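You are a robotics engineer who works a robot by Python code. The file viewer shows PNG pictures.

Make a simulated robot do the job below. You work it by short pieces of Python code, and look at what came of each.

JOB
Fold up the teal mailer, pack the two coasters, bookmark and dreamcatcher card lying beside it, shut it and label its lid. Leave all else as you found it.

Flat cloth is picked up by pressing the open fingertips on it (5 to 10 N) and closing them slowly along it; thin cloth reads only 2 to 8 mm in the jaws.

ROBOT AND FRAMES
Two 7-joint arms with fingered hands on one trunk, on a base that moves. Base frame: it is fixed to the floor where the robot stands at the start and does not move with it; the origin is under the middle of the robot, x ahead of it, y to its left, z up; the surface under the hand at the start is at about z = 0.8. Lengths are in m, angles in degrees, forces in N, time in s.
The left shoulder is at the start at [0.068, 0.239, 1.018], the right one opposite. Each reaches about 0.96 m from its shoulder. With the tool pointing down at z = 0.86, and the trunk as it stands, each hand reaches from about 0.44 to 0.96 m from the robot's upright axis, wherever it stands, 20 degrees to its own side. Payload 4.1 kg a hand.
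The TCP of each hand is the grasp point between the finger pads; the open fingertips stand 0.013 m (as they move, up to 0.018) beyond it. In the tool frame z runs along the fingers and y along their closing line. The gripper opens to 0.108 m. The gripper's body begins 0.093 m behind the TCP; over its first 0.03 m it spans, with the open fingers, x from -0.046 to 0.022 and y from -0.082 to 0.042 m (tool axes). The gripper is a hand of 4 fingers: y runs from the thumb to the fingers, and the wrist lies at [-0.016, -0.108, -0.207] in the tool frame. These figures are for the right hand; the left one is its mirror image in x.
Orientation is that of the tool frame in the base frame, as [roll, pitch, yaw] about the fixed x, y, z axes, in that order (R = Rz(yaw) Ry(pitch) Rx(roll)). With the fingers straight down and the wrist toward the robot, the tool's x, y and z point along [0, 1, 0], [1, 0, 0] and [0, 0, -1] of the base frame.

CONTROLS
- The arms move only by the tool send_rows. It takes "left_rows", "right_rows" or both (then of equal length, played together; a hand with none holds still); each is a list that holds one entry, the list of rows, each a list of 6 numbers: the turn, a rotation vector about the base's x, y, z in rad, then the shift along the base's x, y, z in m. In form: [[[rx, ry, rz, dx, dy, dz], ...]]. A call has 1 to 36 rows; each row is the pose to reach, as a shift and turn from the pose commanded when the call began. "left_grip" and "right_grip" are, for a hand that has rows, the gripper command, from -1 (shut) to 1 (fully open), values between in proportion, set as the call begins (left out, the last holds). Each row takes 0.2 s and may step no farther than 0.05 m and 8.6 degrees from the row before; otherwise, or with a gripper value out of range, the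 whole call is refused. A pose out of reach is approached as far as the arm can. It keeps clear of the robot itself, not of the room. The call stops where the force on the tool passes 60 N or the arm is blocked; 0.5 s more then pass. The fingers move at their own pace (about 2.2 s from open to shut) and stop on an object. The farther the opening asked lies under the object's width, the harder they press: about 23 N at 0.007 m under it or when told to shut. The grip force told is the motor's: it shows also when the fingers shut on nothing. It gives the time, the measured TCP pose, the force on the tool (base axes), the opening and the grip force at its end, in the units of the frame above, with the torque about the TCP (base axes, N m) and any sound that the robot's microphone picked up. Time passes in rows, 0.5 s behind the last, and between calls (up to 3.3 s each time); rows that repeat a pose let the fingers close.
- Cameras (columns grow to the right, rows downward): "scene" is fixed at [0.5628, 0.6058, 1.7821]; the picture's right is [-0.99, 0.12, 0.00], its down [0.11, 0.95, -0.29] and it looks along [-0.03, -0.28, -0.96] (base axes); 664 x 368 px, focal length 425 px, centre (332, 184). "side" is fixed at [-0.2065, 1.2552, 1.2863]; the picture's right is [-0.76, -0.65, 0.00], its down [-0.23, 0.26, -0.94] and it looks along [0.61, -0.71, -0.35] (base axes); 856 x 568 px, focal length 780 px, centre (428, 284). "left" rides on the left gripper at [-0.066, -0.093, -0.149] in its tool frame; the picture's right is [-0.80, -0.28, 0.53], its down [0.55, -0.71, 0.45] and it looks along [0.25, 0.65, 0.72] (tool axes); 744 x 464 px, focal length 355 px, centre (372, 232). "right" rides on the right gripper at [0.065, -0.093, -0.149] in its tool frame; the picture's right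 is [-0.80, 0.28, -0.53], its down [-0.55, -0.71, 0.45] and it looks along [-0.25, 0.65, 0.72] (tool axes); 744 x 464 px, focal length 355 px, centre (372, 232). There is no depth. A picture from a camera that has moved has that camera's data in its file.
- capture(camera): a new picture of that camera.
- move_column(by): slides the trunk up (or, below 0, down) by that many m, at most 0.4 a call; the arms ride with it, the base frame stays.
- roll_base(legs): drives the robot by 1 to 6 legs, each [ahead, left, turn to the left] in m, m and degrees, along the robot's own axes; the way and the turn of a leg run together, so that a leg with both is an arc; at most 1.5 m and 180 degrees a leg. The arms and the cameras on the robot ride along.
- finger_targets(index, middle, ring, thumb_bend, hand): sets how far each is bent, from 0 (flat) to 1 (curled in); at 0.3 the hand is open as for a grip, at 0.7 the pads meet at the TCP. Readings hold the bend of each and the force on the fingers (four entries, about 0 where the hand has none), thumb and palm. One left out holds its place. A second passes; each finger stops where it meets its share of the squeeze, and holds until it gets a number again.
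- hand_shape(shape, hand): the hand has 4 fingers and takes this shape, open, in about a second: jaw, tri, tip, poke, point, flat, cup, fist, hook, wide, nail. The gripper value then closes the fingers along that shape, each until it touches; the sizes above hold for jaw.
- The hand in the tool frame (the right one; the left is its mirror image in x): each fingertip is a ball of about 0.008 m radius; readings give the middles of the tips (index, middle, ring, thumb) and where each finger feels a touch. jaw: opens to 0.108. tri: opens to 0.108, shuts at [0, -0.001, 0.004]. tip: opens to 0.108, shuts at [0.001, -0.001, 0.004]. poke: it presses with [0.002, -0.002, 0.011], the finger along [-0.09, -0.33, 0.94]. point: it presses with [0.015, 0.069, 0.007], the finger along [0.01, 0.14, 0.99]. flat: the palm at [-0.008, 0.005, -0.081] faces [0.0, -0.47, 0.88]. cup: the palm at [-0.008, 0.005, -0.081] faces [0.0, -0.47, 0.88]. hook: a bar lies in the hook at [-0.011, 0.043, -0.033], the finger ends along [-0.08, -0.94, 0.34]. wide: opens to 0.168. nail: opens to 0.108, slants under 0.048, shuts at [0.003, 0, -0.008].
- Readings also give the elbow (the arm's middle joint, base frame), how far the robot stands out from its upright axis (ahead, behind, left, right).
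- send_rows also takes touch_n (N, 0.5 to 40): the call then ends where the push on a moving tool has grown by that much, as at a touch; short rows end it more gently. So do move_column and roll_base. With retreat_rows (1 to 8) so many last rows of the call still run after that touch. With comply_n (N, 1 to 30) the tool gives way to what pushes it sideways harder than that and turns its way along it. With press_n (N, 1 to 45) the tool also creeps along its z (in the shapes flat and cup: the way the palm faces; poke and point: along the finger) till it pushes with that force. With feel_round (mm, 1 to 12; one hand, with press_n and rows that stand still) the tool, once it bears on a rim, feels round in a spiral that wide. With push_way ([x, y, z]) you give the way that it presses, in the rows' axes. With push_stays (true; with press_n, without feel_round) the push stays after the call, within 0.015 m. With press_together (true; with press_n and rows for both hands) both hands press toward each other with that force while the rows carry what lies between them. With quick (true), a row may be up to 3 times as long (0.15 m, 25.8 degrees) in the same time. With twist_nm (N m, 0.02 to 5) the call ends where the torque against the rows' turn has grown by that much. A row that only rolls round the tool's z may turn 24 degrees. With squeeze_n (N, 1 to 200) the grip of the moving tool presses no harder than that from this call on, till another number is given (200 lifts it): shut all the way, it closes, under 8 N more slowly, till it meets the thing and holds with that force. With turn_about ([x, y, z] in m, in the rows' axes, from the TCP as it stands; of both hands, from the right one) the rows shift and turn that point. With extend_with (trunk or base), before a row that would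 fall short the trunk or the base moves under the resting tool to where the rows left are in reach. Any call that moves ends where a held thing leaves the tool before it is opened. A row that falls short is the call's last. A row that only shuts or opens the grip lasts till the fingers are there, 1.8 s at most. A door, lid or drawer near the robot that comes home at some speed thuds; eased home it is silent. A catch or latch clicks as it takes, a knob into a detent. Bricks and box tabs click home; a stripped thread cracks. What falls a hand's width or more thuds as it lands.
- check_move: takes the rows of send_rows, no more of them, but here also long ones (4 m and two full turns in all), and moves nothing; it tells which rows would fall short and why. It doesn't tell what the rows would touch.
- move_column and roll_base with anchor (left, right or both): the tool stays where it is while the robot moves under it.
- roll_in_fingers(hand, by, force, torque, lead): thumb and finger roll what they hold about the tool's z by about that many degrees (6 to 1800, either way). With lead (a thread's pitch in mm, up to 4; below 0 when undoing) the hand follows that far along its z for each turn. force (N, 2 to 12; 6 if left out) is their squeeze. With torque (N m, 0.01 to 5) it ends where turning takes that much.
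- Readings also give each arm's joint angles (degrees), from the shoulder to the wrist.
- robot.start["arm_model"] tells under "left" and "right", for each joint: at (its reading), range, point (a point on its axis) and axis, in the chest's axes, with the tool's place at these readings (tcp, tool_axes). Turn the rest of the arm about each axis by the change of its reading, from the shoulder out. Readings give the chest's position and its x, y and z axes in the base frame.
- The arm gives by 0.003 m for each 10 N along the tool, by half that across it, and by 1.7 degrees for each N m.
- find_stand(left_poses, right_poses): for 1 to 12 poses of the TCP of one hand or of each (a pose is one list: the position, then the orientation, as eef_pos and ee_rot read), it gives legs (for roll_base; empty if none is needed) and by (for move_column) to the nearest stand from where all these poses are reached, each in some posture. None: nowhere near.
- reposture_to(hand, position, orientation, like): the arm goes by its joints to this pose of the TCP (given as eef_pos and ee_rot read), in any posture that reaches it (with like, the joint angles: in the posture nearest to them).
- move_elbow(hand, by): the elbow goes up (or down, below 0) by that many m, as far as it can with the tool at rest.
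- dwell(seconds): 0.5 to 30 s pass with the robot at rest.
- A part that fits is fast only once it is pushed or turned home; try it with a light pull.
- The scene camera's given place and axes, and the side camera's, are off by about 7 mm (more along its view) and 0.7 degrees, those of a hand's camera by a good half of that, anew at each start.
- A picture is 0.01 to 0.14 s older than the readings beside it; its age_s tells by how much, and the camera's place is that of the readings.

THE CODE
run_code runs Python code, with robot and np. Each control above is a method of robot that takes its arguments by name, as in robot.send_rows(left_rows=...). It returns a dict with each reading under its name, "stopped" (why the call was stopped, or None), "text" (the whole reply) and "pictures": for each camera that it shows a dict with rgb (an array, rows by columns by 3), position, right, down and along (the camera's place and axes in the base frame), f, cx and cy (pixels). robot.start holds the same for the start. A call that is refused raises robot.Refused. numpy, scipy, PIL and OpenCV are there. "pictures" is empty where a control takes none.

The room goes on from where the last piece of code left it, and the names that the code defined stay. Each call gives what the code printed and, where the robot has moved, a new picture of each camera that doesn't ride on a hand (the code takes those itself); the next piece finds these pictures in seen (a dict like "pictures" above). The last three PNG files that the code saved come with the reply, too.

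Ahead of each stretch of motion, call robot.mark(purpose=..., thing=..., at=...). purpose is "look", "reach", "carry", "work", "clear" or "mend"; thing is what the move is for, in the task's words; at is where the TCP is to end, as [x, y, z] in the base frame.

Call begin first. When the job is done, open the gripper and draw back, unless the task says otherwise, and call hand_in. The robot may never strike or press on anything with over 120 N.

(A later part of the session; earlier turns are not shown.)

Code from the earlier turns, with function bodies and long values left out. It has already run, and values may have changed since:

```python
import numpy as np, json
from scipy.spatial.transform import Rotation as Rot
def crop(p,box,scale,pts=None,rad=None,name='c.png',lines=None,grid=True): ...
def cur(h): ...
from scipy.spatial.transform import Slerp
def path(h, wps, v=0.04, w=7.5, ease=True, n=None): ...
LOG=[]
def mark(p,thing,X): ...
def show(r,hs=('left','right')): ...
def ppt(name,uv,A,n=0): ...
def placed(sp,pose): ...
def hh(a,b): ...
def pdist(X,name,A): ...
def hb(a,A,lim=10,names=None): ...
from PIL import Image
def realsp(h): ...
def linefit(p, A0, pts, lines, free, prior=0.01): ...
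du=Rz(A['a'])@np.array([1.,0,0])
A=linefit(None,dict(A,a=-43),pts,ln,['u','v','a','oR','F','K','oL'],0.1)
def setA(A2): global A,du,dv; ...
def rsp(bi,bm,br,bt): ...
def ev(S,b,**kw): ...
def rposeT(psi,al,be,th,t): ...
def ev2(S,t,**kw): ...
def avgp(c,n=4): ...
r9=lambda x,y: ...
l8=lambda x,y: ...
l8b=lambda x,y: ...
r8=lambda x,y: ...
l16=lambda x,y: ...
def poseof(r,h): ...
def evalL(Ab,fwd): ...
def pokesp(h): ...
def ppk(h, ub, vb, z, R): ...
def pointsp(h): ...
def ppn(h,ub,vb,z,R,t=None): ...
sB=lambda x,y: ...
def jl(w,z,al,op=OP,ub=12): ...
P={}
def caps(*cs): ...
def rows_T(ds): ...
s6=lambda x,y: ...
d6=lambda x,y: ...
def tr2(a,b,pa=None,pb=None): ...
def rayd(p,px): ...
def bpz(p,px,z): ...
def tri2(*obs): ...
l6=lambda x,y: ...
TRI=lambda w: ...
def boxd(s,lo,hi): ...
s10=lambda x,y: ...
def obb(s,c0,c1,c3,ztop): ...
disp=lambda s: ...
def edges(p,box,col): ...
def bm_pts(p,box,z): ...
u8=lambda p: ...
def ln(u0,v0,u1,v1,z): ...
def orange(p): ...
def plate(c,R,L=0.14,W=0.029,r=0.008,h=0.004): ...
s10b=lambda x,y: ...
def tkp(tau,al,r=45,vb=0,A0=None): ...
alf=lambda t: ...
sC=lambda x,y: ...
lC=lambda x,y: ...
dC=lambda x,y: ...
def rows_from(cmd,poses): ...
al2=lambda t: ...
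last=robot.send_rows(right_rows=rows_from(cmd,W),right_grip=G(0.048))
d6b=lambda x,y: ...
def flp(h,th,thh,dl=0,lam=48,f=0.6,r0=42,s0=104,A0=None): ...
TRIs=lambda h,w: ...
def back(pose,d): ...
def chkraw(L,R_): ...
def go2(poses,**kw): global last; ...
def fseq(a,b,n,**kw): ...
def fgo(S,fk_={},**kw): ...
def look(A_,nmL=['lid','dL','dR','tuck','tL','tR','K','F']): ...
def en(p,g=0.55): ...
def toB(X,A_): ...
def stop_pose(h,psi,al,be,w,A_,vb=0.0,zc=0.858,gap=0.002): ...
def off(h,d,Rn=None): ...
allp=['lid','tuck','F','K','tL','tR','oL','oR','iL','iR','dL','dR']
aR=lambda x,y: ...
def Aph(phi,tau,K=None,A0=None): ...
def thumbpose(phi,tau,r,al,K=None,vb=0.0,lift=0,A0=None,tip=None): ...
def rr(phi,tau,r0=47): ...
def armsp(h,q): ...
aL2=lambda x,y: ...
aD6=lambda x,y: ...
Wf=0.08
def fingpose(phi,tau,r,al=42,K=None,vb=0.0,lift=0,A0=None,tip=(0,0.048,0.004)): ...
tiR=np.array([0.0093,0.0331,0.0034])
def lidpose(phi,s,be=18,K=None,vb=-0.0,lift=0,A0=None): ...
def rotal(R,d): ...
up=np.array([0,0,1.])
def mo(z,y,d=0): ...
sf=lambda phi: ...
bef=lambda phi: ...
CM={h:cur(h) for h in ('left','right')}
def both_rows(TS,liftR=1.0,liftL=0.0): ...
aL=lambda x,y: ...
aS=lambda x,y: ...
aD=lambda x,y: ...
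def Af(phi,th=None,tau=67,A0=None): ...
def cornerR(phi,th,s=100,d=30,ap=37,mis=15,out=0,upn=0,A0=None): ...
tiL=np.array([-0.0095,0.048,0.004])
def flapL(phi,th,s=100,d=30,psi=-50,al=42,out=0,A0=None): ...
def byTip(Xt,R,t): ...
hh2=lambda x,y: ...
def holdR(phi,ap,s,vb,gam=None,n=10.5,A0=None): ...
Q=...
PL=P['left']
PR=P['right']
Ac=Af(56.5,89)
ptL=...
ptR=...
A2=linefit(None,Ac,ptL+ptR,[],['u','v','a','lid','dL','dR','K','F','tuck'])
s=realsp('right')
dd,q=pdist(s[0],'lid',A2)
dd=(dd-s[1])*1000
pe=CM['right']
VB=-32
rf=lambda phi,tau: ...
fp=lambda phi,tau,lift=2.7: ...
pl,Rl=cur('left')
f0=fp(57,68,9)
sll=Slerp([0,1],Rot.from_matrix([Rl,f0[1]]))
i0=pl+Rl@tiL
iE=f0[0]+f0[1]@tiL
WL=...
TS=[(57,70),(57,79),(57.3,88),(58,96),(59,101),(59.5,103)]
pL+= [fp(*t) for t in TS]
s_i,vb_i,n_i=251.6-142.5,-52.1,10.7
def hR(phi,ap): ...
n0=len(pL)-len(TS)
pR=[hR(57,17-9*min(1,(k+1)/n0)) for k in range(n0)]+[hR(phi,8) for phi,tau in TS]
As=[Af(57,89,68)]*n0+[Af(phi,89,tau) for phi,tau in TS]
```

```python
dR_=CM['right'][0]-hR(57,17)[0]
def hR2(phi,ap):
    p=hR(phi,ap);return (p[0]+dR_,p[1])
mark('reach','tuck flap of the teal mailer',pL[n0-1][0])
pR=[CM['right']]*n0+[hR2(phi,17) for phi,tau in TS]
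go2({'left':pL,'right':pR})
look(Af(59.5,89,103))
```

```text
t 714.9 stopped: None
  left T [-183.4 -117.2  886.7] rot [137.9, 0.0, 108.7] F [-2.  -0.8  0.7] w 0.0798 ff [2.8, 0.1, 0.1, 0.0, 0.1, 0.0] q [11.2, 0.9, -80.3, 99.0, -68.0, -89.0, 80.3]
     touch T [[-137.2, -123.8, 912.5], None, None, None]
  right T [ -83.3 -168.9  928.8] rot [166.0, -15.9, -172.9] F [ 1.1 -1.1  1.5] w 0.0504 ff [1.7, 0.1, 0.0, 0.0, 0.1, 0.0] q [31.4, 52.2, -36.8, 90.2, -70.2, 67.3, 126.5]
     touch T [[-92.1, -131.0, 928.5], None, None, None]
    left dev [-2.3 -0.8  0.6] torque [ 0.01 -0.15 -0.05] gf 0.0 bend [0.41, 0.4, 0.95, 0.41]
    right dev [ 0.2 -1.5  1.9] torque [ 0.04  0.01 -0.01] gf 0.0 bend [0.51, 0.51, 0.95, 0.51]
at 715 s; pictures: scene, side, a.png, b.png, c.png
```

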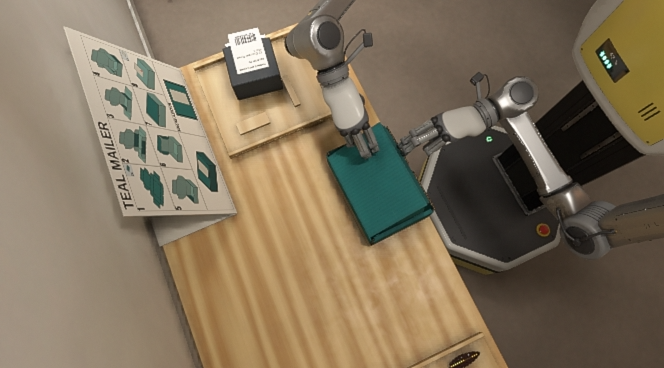

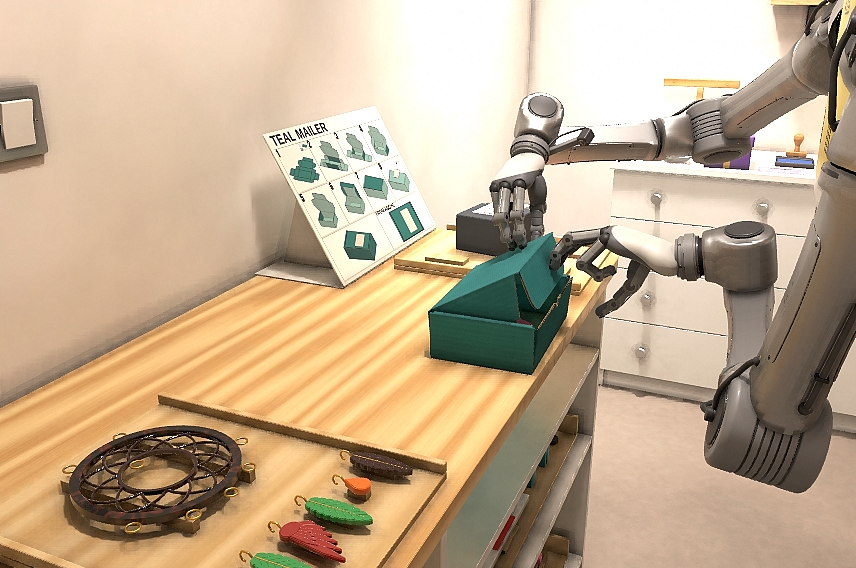

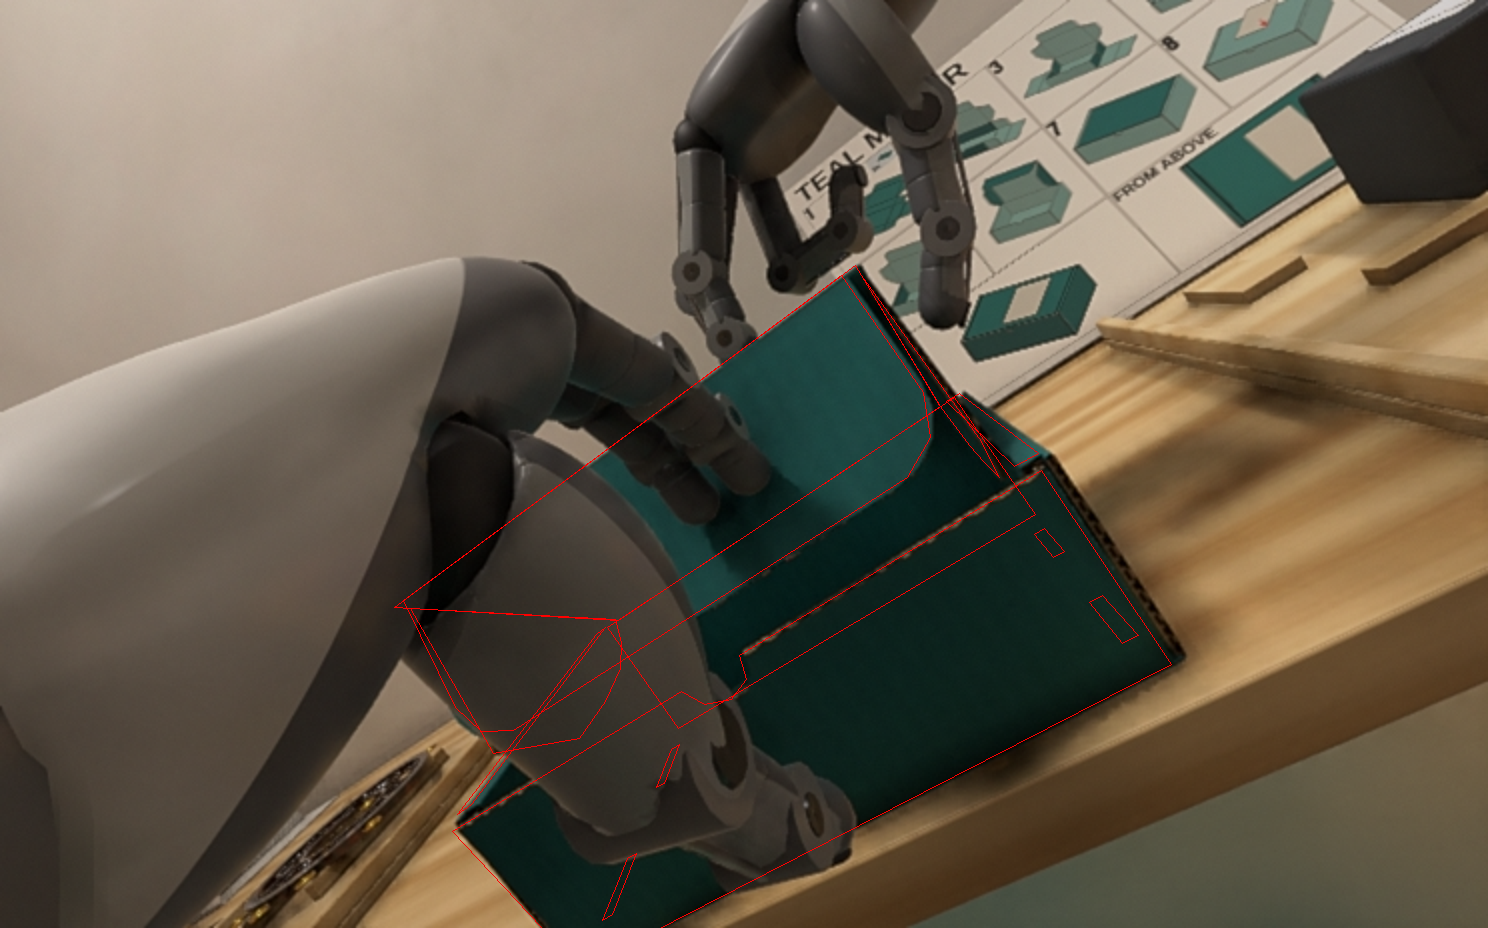

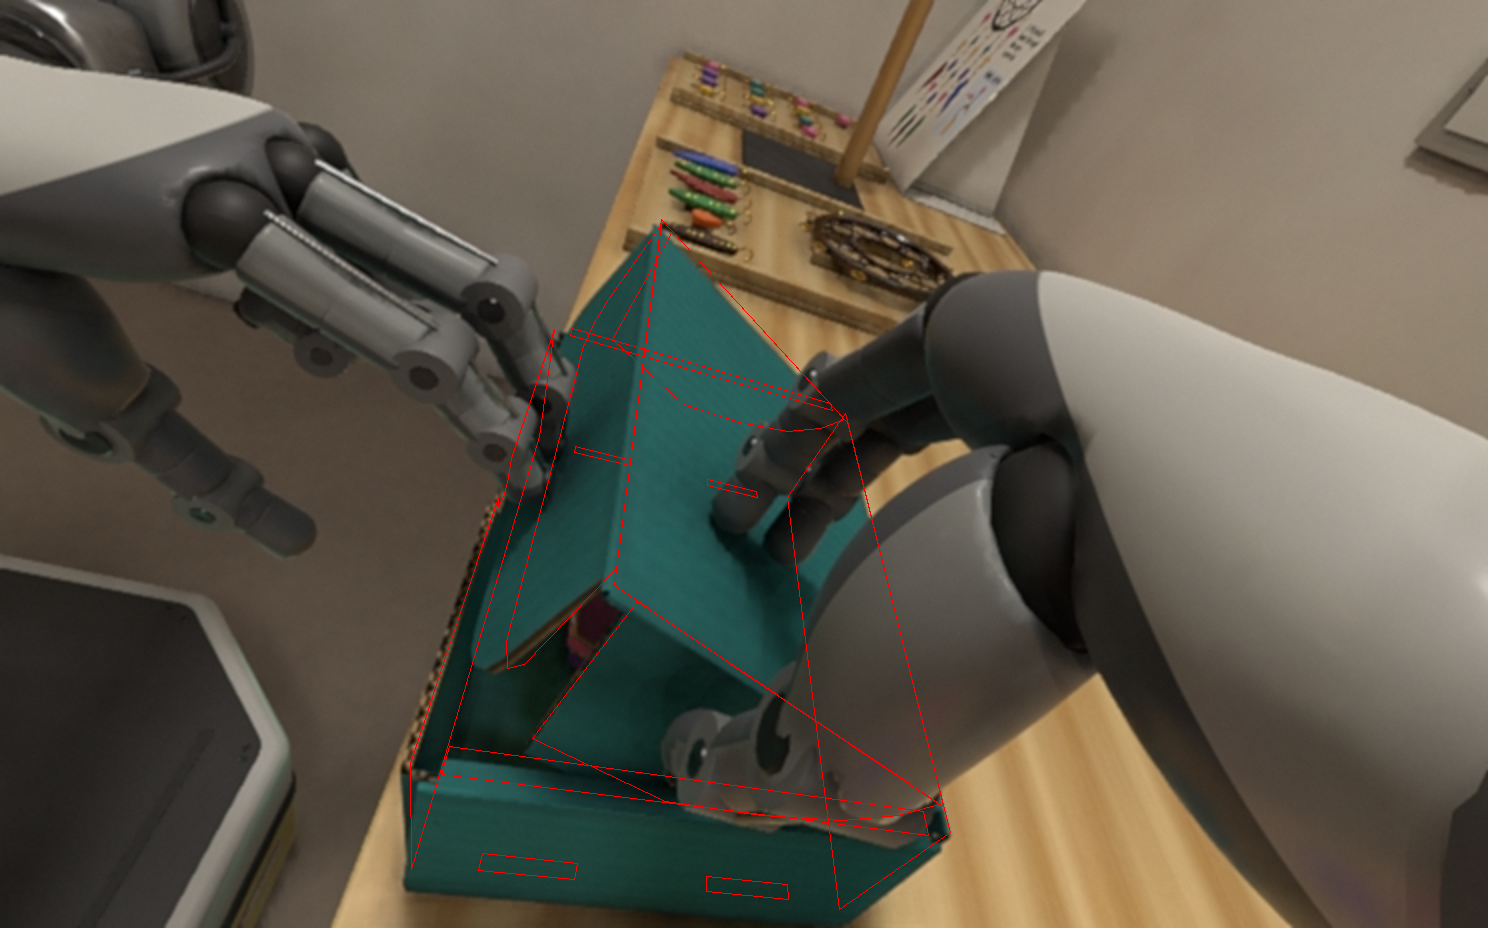

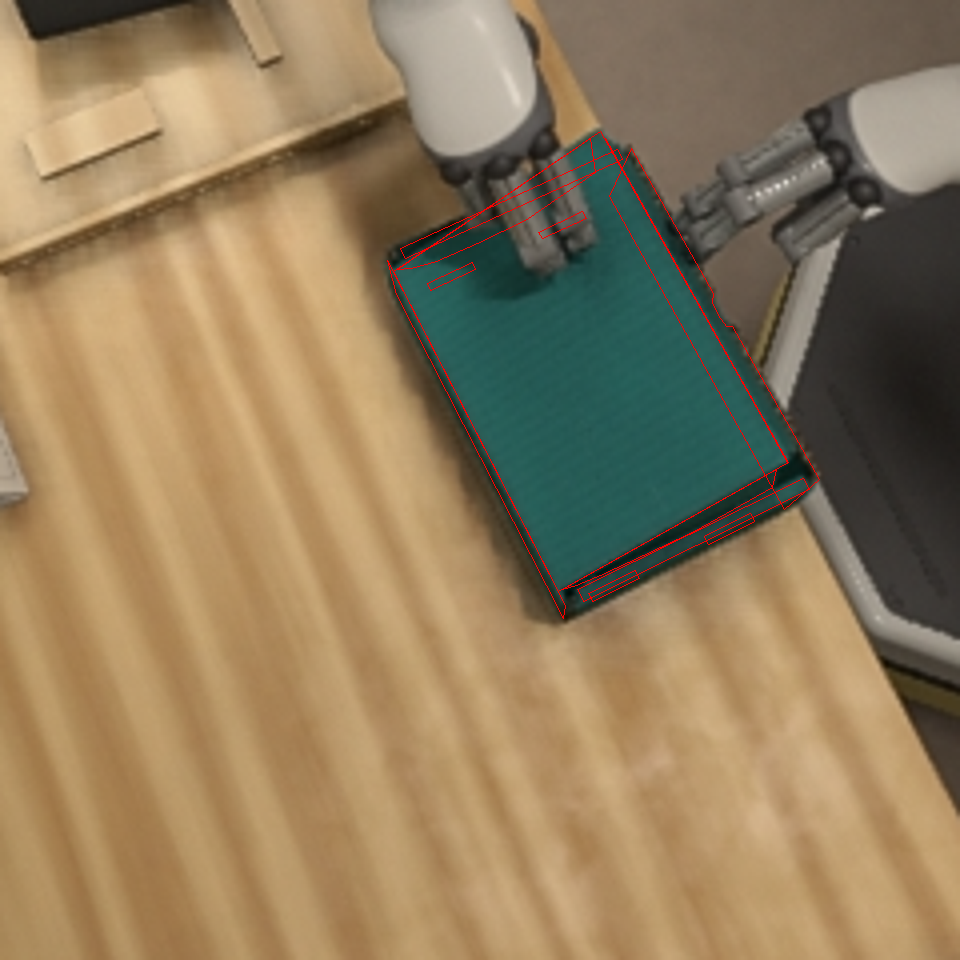

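```python
PL=P['left'];PR=P['right']
ptR=[('lid',(287,-102.5),0,hh2(604,593),PR),('lid',(287,102.5),0,hh2(657,227),PR),('F',(-142.5,-110.5),0,hh2(405,767),PR),('K',(142.5,-110.5),0,hh2(948,833),PR),('tuck',(331,-97.5),0,hh2(492,668),PR),('tuck',(349,-80),0,hh2(473,655),PR),('dR',(259,-162),0,hh2(525,750),PR)]
A5=linefit(None,Af(59.5,89,100),ptR,[],['u','v','lid','tuck','F','z'])
print((toB(ppt('tuck',(349,0),A5),A5)*1000).round(1),(toB(ppt('F',(-142.5,50),A5),A5)*1000).round(1))
TS=[(61,105,16),(63.5,105.5,14.5),(66,105.5,13),(68.5,105,11),(70.5,104,9.5),(72,103,8.5)]
pL=[fp(phi,tau) for phi,tau,ap in TS];pR=[hR2(phi,ap) for phi,tau,ap in TS]
for a_,b_,(phi,tau,ap) in zip(pL,pR,TS):
    A_=Af(phi,89,tau);print(hb(placed(TRIs('left',Wf),a_),A_,14,['F']),hb(placed(TRIs('right',0.05),b_),A_,14,['tR','lid']))
if A5['tuck']>94:
    mark('work','tuck flap of the teal mailer',pL[-1][0])
    go2({'left':pL,'right':pR})
    look(Af(72,89,98))
```

```text
{'u': np.float64(-79.7), 'v': np.float64(-82.0), 'lid': np.float64(65.8), 'tuck': np.float64(95.1), 'F': np.float64(85.7), 'z': np.float64(-0.6)} res [-2.1  2.1 -1.1 -0.2 -0.   0.4  0.1  1.9  0.9 -0.5  0.1 -6.9  1.  -1. ]
[[-71.5   0.  882.5]] [[-79.1  50.  868.7]]
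{} {'lid': (2, 'i3')}
{} {'lid': (2, 'i3')}
{} {'lid': (2, 'i3')}
{} {'lid': (2, 'i3')}
{'F': (13, 'm3')} {'lid': (2, 'i3')}
{'F': (9, 'm3')} {'lid': (2, 'i3')}
t 716.6 stopped: None
  left T [-187.5 -117.7  855.6] rot [137.9, 0.0, 108.7] F [-1.9  0.8  0.7] w 0.0812 ff [2.0, 0.0, 0.0, 0.1, 0.0, 0.0] q [9.9, 1.7, -81.2, 95.0, -69.3, -87.6, 85.1]
     touch T [[-141.0, -120.8, 882.0], None, None, None]
  right T [ -92.1 -167.3  911.7] rot [172.8, -9.3, -172.5] F [ 0.7 -0.5  1.6] w 0.0501 ff [2.1, 0.1, 0.0, 0.1, 0.1, 0.0] q [32.4, 53.5, -38.7, 95.5, -79.7, 65.6, 129.9]
     touch T [[-102.1, -129.6, 905.1], None, None, None]
    left dev [-0.  -1.1 -0.1] torque [ 0.   -0.05 -0.02] gf 0.1 bend [0.4, 0.4, 0.95, 0.41]
    right dev [ 0.9 -0.1  0.7] torque [ 0.06  0.   -0.05] gf 0.1 bend [0.51, 0.51, 0.95, 0.51]
at 717 s; pictures: scene, side, a.png, b.png, c.png
```

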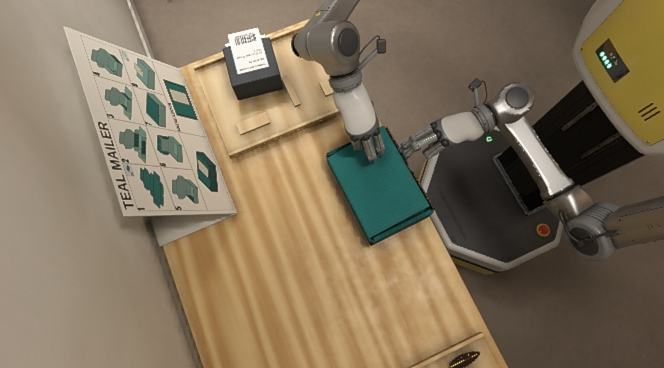

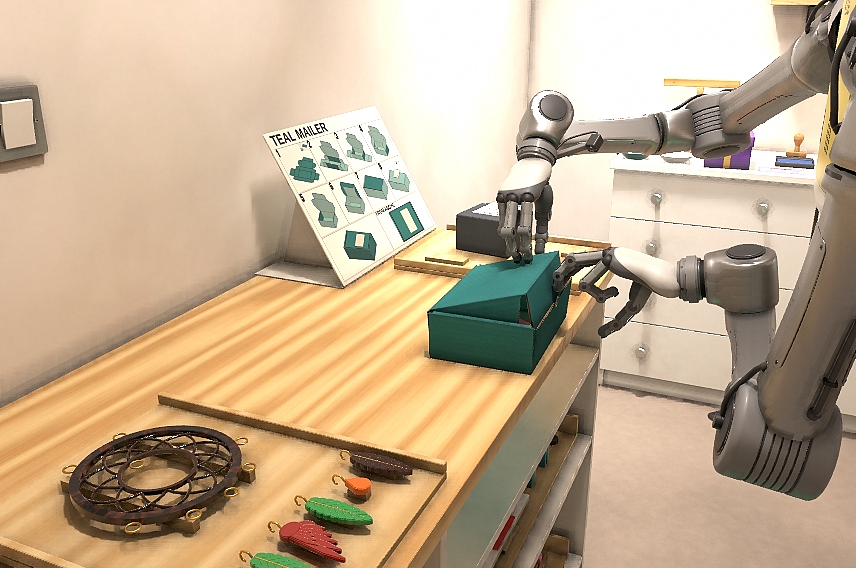

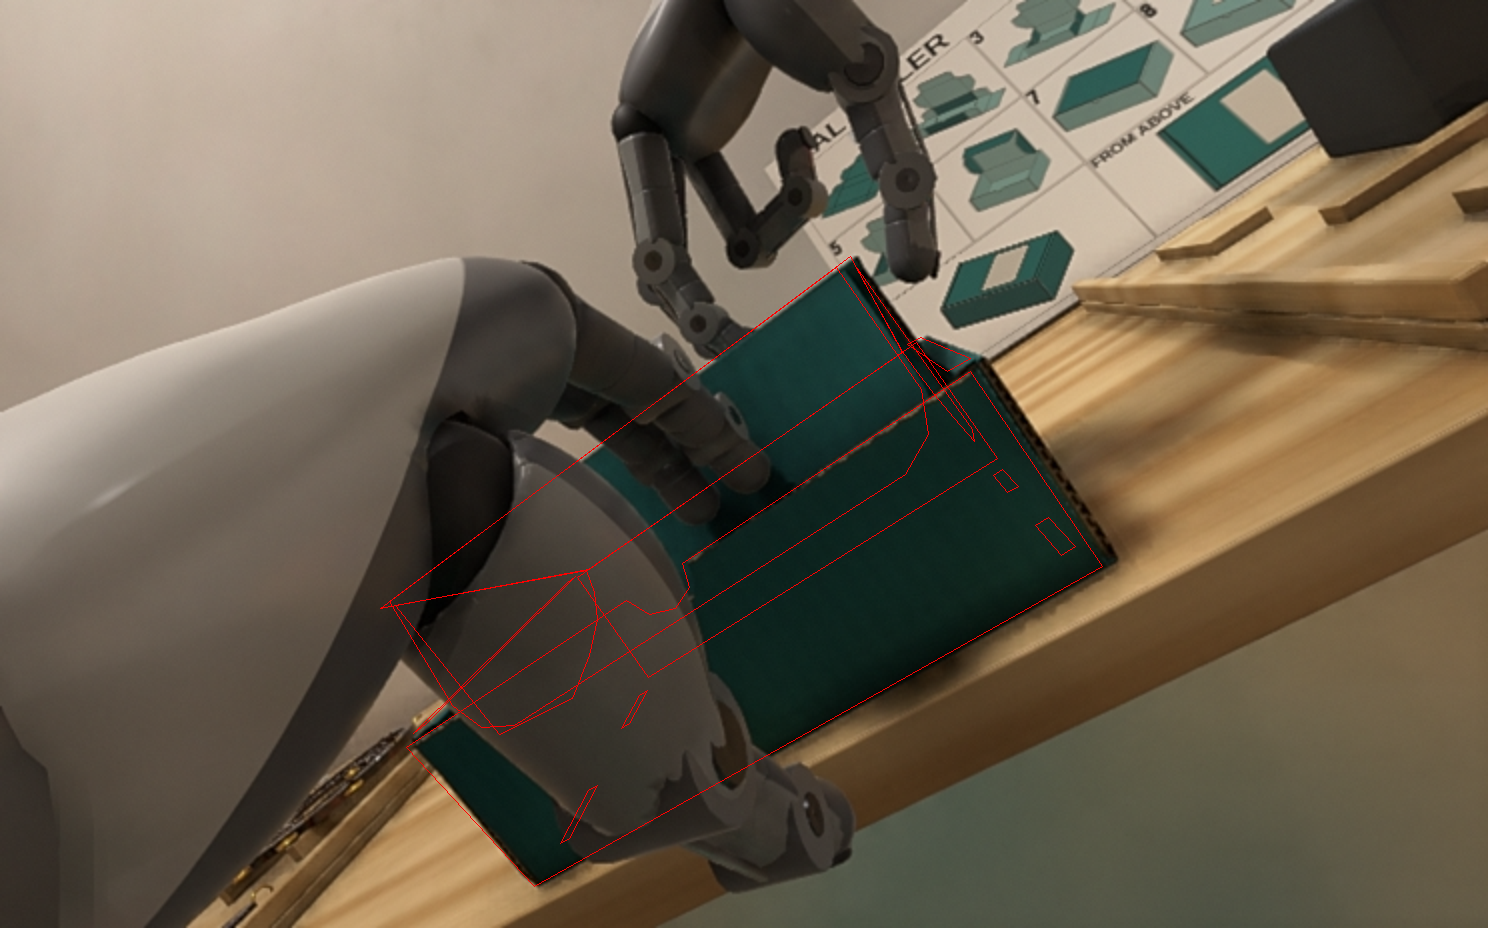

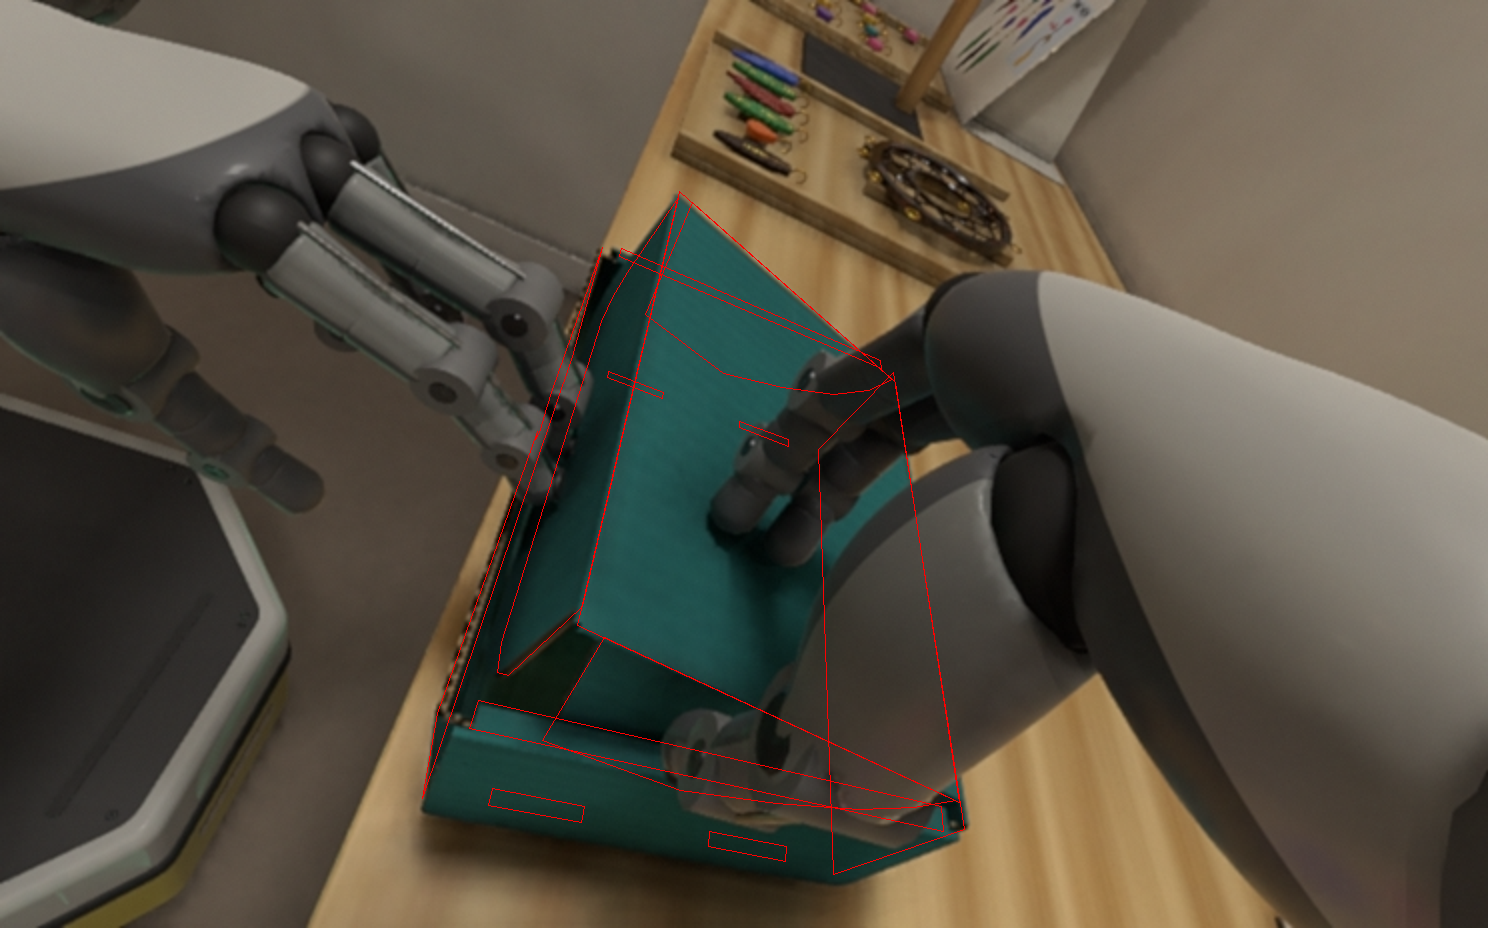

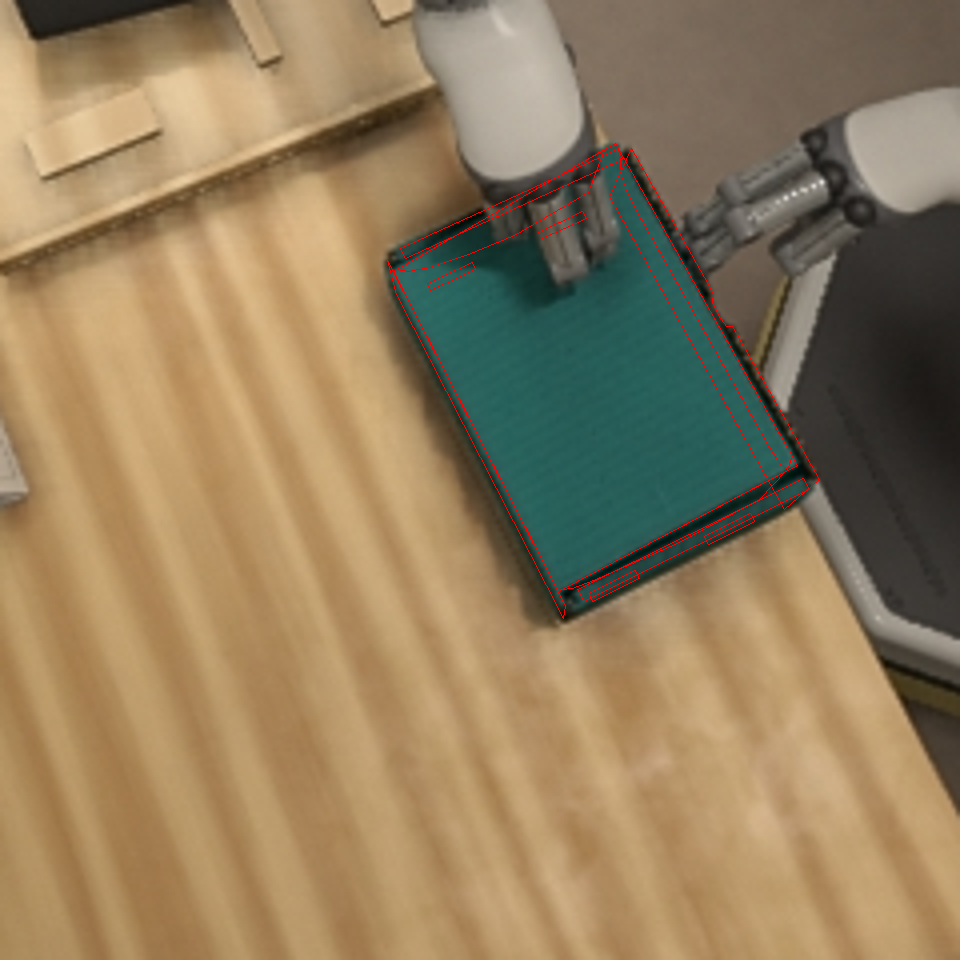

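```python
p0=CM['left']
TS=[(72.5,8),(73.5,7),(76,4.5),(79,2),(82,-1),(85,-3.5),(87,-5)]
pR=[hR2(phi,ap) for phi,ap in TS]
pL=[(p0[0]+du*d/1000+up*z/1000,p0[1]) for d,z in ((-4,0.5),(-10,1.5),(-17,2.5),(-24,3),(-29,3),(-32,3),(-33,3))]
for a_,b_,(phi,ap) in zip(pL,pR,TS):
    A_=Af(phi,89,88);print(hb(placed(TRIs('left',Wf),a_),A_,14,['F']),hb(placed(TRIs('right',0.05),b_),A_,14,['tR','lid']))
mark('work','lid of the teal mailer',hR2(90,-6)[0])
go2({'left':pL,'right':pR})
if abs(last['right_contact_force'][2])<8:
    pR=[hR2(phi,-6) for phi in (88.5,90,91.2,92.4,93.5)]
    go2({'right':pR},touch_n=6)
look(Af(90,89,85))
print(last['text'][:400])
```

```text
{'F': (8, 'i3')} {'lid': (2, 'i3')}
{'F': (9, 'i3')} {'lid': (2, 'i3')}
{'F': (12, 'i3')} {'lid': (2, 'i3')}
{} {'lid': (2, 'i3')}
{} {'lid': (2, 'i3')}
{} {'lid': (2, 'i3')}
{} {'tR': (14, 't3'), 'lid': (2, 'i3')}
t 718.5 stopped: None
  left T [-221.5 -118.1  858.3] rot [138.1, 0.0, 108.9] F [-0.1 -0.5 -0.2] w 0.079 ff [0.0, 0.0, 0.0, 0.0, 0.0, 0.1] q [7.5, 1.5, -84.3, 96.4, -71.7, -90.2, 84.6]
  right T [ -98.  -164.9  892.2] rot [-175.3, -1.5, -171.9] F [0.2 0.1 2.5] w 0.0506 ff [2.4, 0.1, 0.0, 0.1, 0.1, 0.0] q [37.5, 54.4, -44.8, 101.8, -94.5, 65.8, 139.9]
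     touch T [[-107.5, -130.6, 876.5], None, None, None]
    left dev [-1.1 -0.3 -0.4] torque [0.01 0.02 0.01] gf 0.0 bend [0.4, 0.4, 0.95, 0.41]
    right dev [1.3 0.3 0.3] torque [ 0.08  0.01 -0.03] gf 0.1 bend [0.52, 0.51, 0.95, 0.51]
t 720.4 stopped: stopped in row 5 (right hand): the force on the tool changed by as much as was asked; the commanded pose now lies on the row's line, as far along as the tool got
  left T [-221.6 -118.3  858.7] rot [138.1, 0.0, 108.9] F [0.  0.5 0.5] w 0.079 ff [0.1, 0.0, 0.0, 0.0, 0.0, 0.0] q [7.5, 1.5, -84.3, 96.5, -71.7, -90.2, 84.5]
  right T [ -98.7 -165.9  884.7] rot [-174.6, 0.0, -172.3] F [-0.   0.9  2.9] w 0.0502 ff [0.0, 3.6, 0.0, 0.0, 0.0, 0.0] q [37.0, 54.5, -45.3, 102.7, -96.8, 64.8, 140.6]
     touch T [None, [-79.6, -138.6, 869.3], None, None]
    right dev [ 0.5 -0.7 -7.2] torque [ 0.11 -0.09 -0.02] gf 0.1 bend [0.52, 0.52, 0.95, 0.51]
time: 720.4
left_eef_pos: [0.2864, 0.2741, 0.8587]
left_ee_rot: [138.1, 0.0, 108.9]
left_contact_force: [-0.1, 0.5, 0.5]
left_wrist_torque: [0.01, 0.02, 0.01]
left_gripper_width: 0.079
left_gripper_force: 0.1
left_shape: tri
left_bend: [0.4, 0.4, 0.95, 0.41]
left_finger forces: [0.1, 0.0, 0.0, 0.0, 0.0, 0.0]
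left_fingertips: [[-0.009, 0.0491, 0.0035], [0.0098, 0.0479, 0.004], [0.0272, -0.0073, -0.
at 720 s; pictures: scene, side, a.png, b.png, c.png
```

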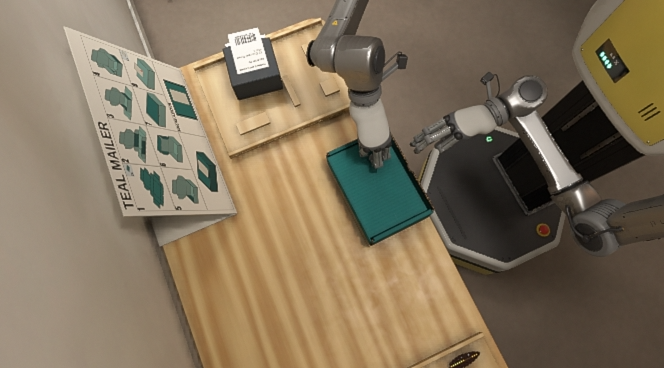

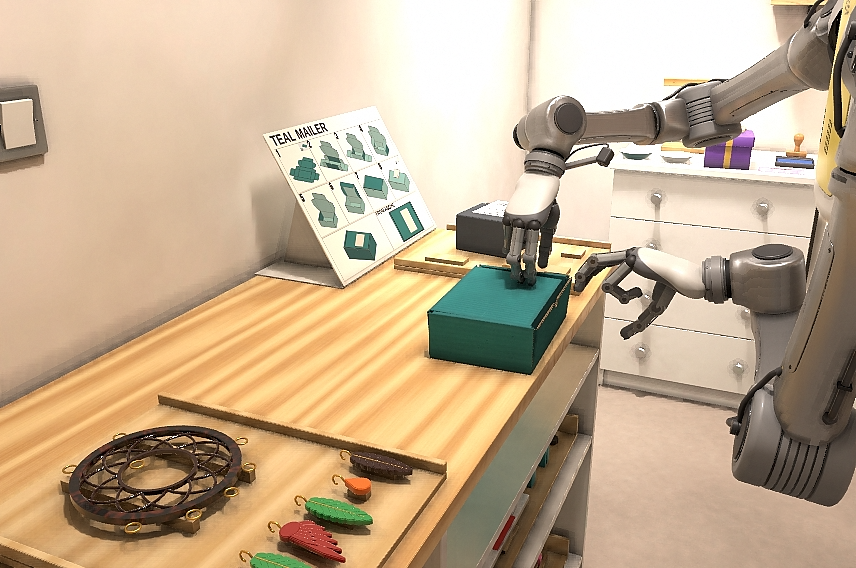

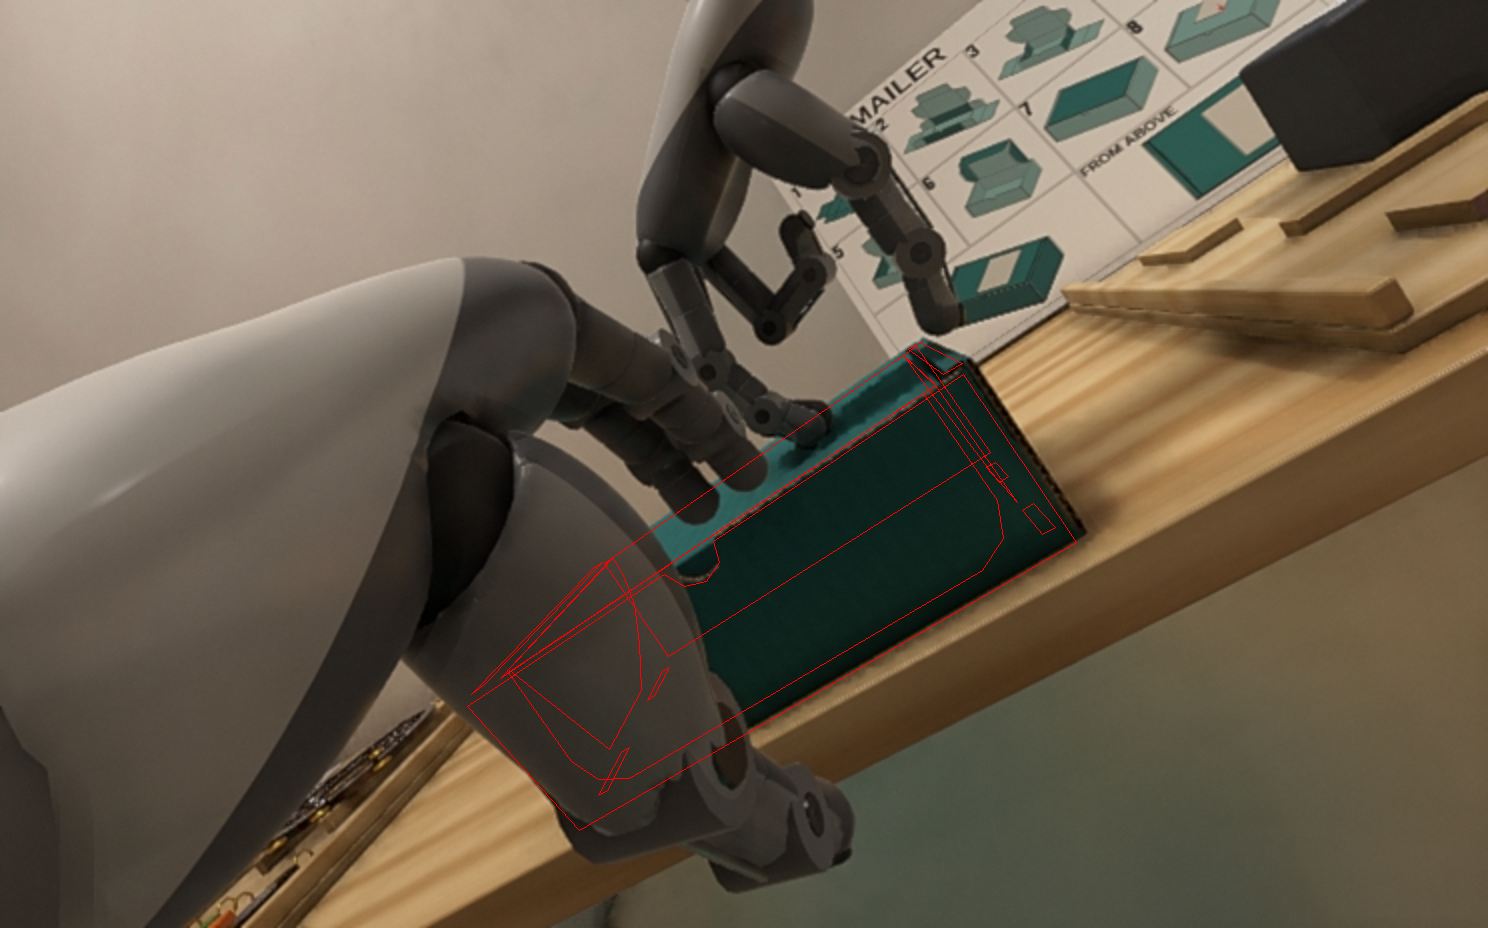

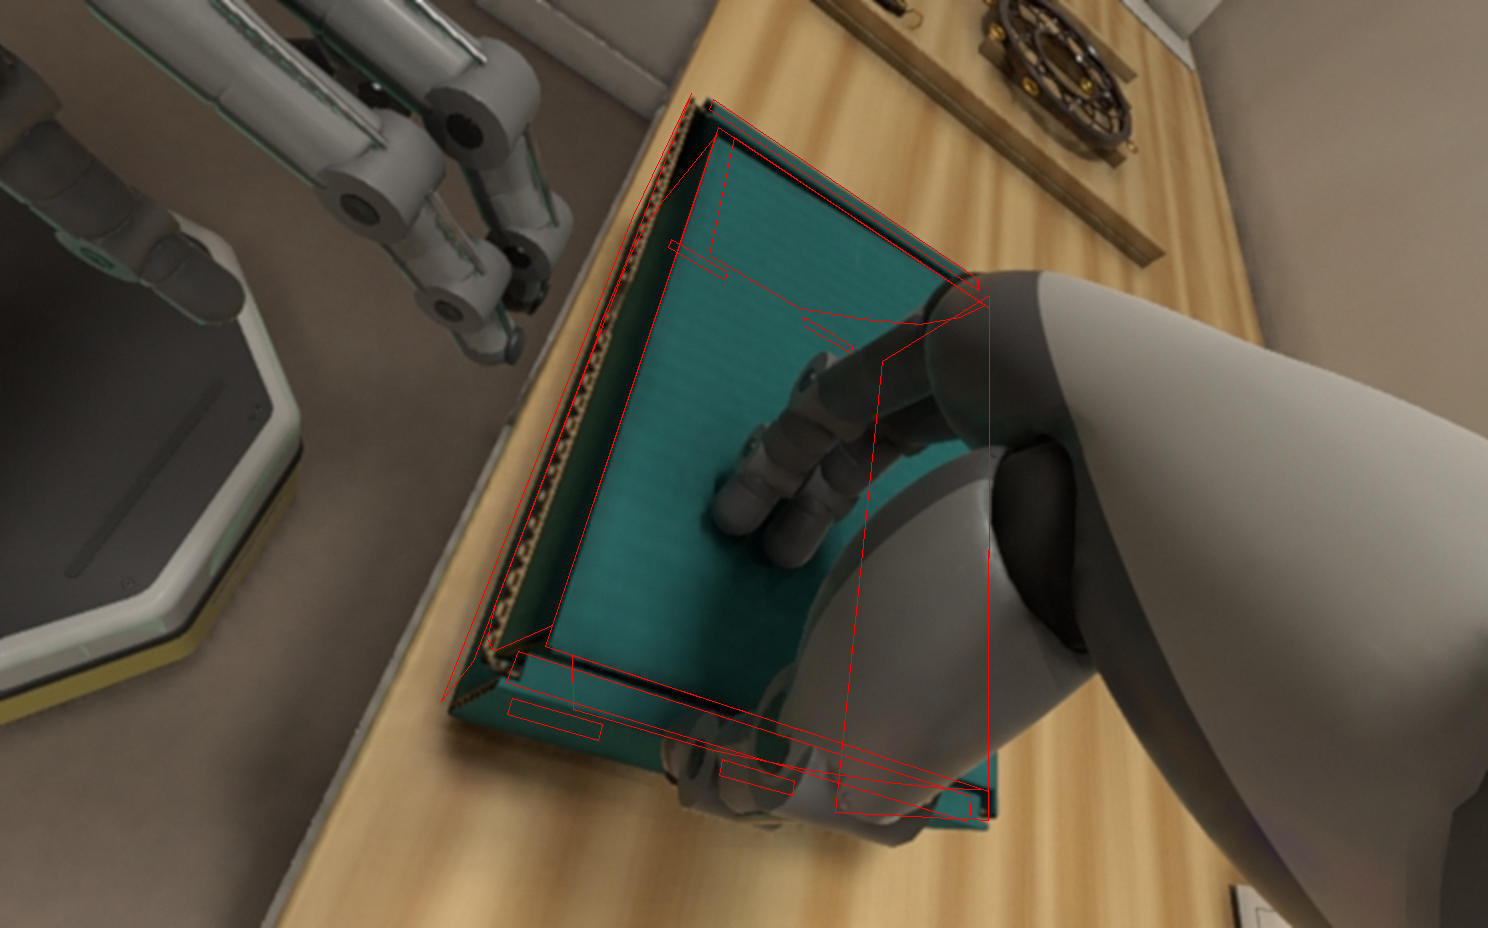

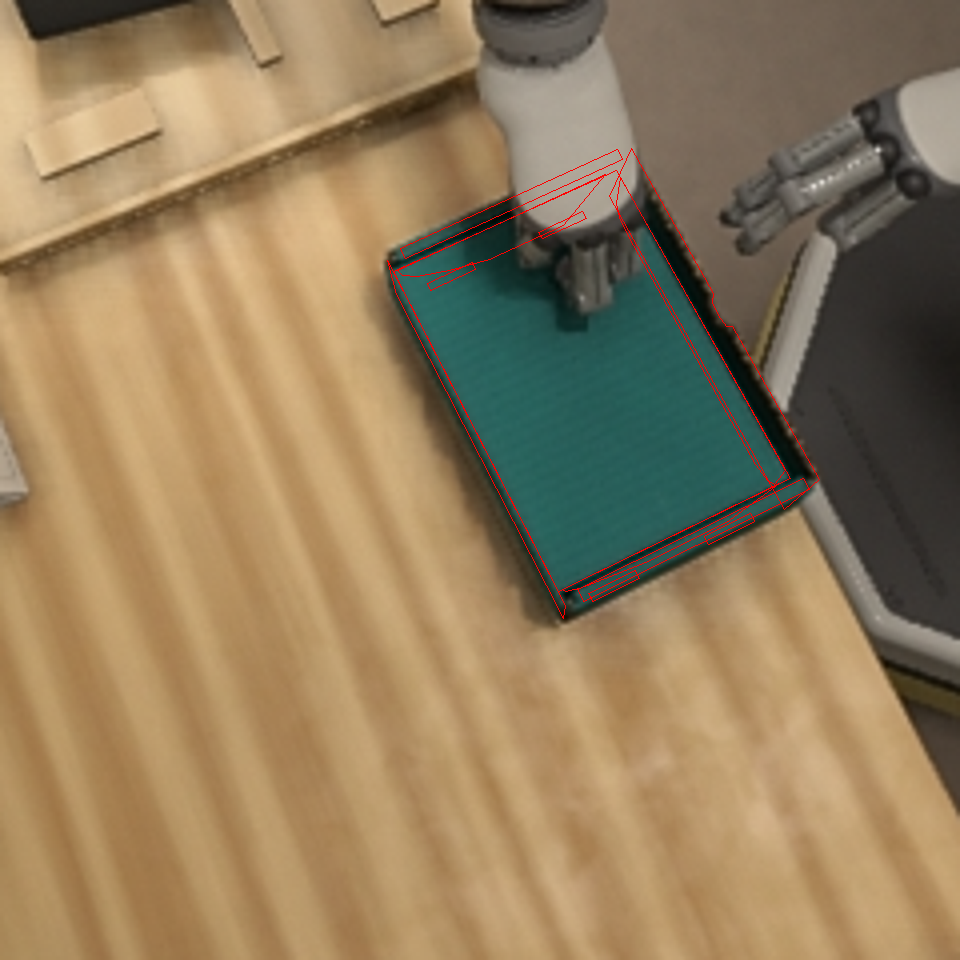

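```python
print([l for r in LOG[-3:] for l in r['text'].split('\n') if not l.startswith(('left_','right_'))])
PD0=avgp('side');PS0=avgp('scene')
mark('clear','lid of the teal mailer',cur('right')[0]+[0,0,0.012])
last=robot.send_rows(right_rows=rows_T([(0,0,z/1000) for z in (0.7,1.5,2.5,4,6,8.5,11,12.5)]));LOG.append(last);show(last)
CM={h:cur(h) for h in ('left','right')}
look(Af(90,89,85))
PD=avgp('side')
I1=crop(en(PD0,0.7),(415,240,585,380),5,name=None);I2=crop(en(PD,0.7),(415,240,585,380),5,name=None)
I=Image.new('RGB',(I1.width+I2.width,I1.height));I.paste(I1,(0,0));I.paste(I2,(I1.width,0));I.save('c.png')
```

```text
['time: 716.6', "left joints allow a turn about the tool's z of: [250.0, -20.0]", "right joints allow a turn about the tool's z of: [30.0, -310.0]", 'trunk travel left (down, up): [-0.763, 0.177]', 'robot x, y, heading: [-0.1063, 0.279, 16.9]', 'stands out: [0.614, 0.289, 0.302, 0.601]', 'chest position: [-0.1055, 0.2759, 1.2554]', 'chest axes: [[0.9569, 0.2903, -0.0023], [-0.2903, 0.9569, 0.0017], [0.0027, -0.001, 1.0]]', 'time: 718.5', "left joints allow a turn about the tool's z of: [250.0, -20.0]", "right joints allow a turn about the tool's z of: [20.0, -360.0]", 'trunk travel left (down, up): [-0.763, 0.177]', 'robot x, y, heading: [-0.1064, 0.279, 16.9]', 'stands out: [0.605, 0.289, 0.301, 0.597]', 'chest position: [-0.1043, 0.2762, 1.2552]', 'chest axes: [[0.9569, 0.2903, -0.0024], [-0.2903, 0.9569, 0.0013], [0.0027, -0.0006, 1.0]]', 'time: 720.4', "right joints allow a turn about the tool's z of: [60.0, -360.0]", 'trunk travel left (down, up): [-0.763, 0.177]', 'robot x, y, heading: [-0.1063, 0.279, 16.9]', 'stands out: [0.599, 0.289, 0.301, 0.597]', 'chest position: [-0.1044, 0.2762, 1.2552]', 'chest axes: [[0.9569, 0.2903, -0.0023], [-0.2903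, 0.9569, 0.0013], [0.0025, -0.0005, 1.0]]', "stopped in row 5 (right hand): the force on the tool changed by as much as was asked; the commanded pose now lies on the row's line, as far along as the tool got"]
t 723.0 stopped: None
  left T [-221.5 -118.5  858.5] rot [138.1, 0.0, 108.9] F [ 0.7  0.1 -0.2] w 0.079 ff [0.0, 0.1, 0.1, 0.1, 0.0, 0.0] q [7.5, 1.5, -84.3, 96.5, -71.7, -90.3, 84.5]
  right T [-100.2 -165.9  896.6] rot [-174.3, 0.1, -172.1] F [ 1.2 -0.4  0.9] w 0.0502 ff [0.1, 0.1, 0.0, 0.0, 0.0, 0.1] q [38.1, 54.8, -45.0, 103.6, -96.4, 65.9, 142.0]
at 723 s; pictures: scene, side, a.png, b.png, c.png
```

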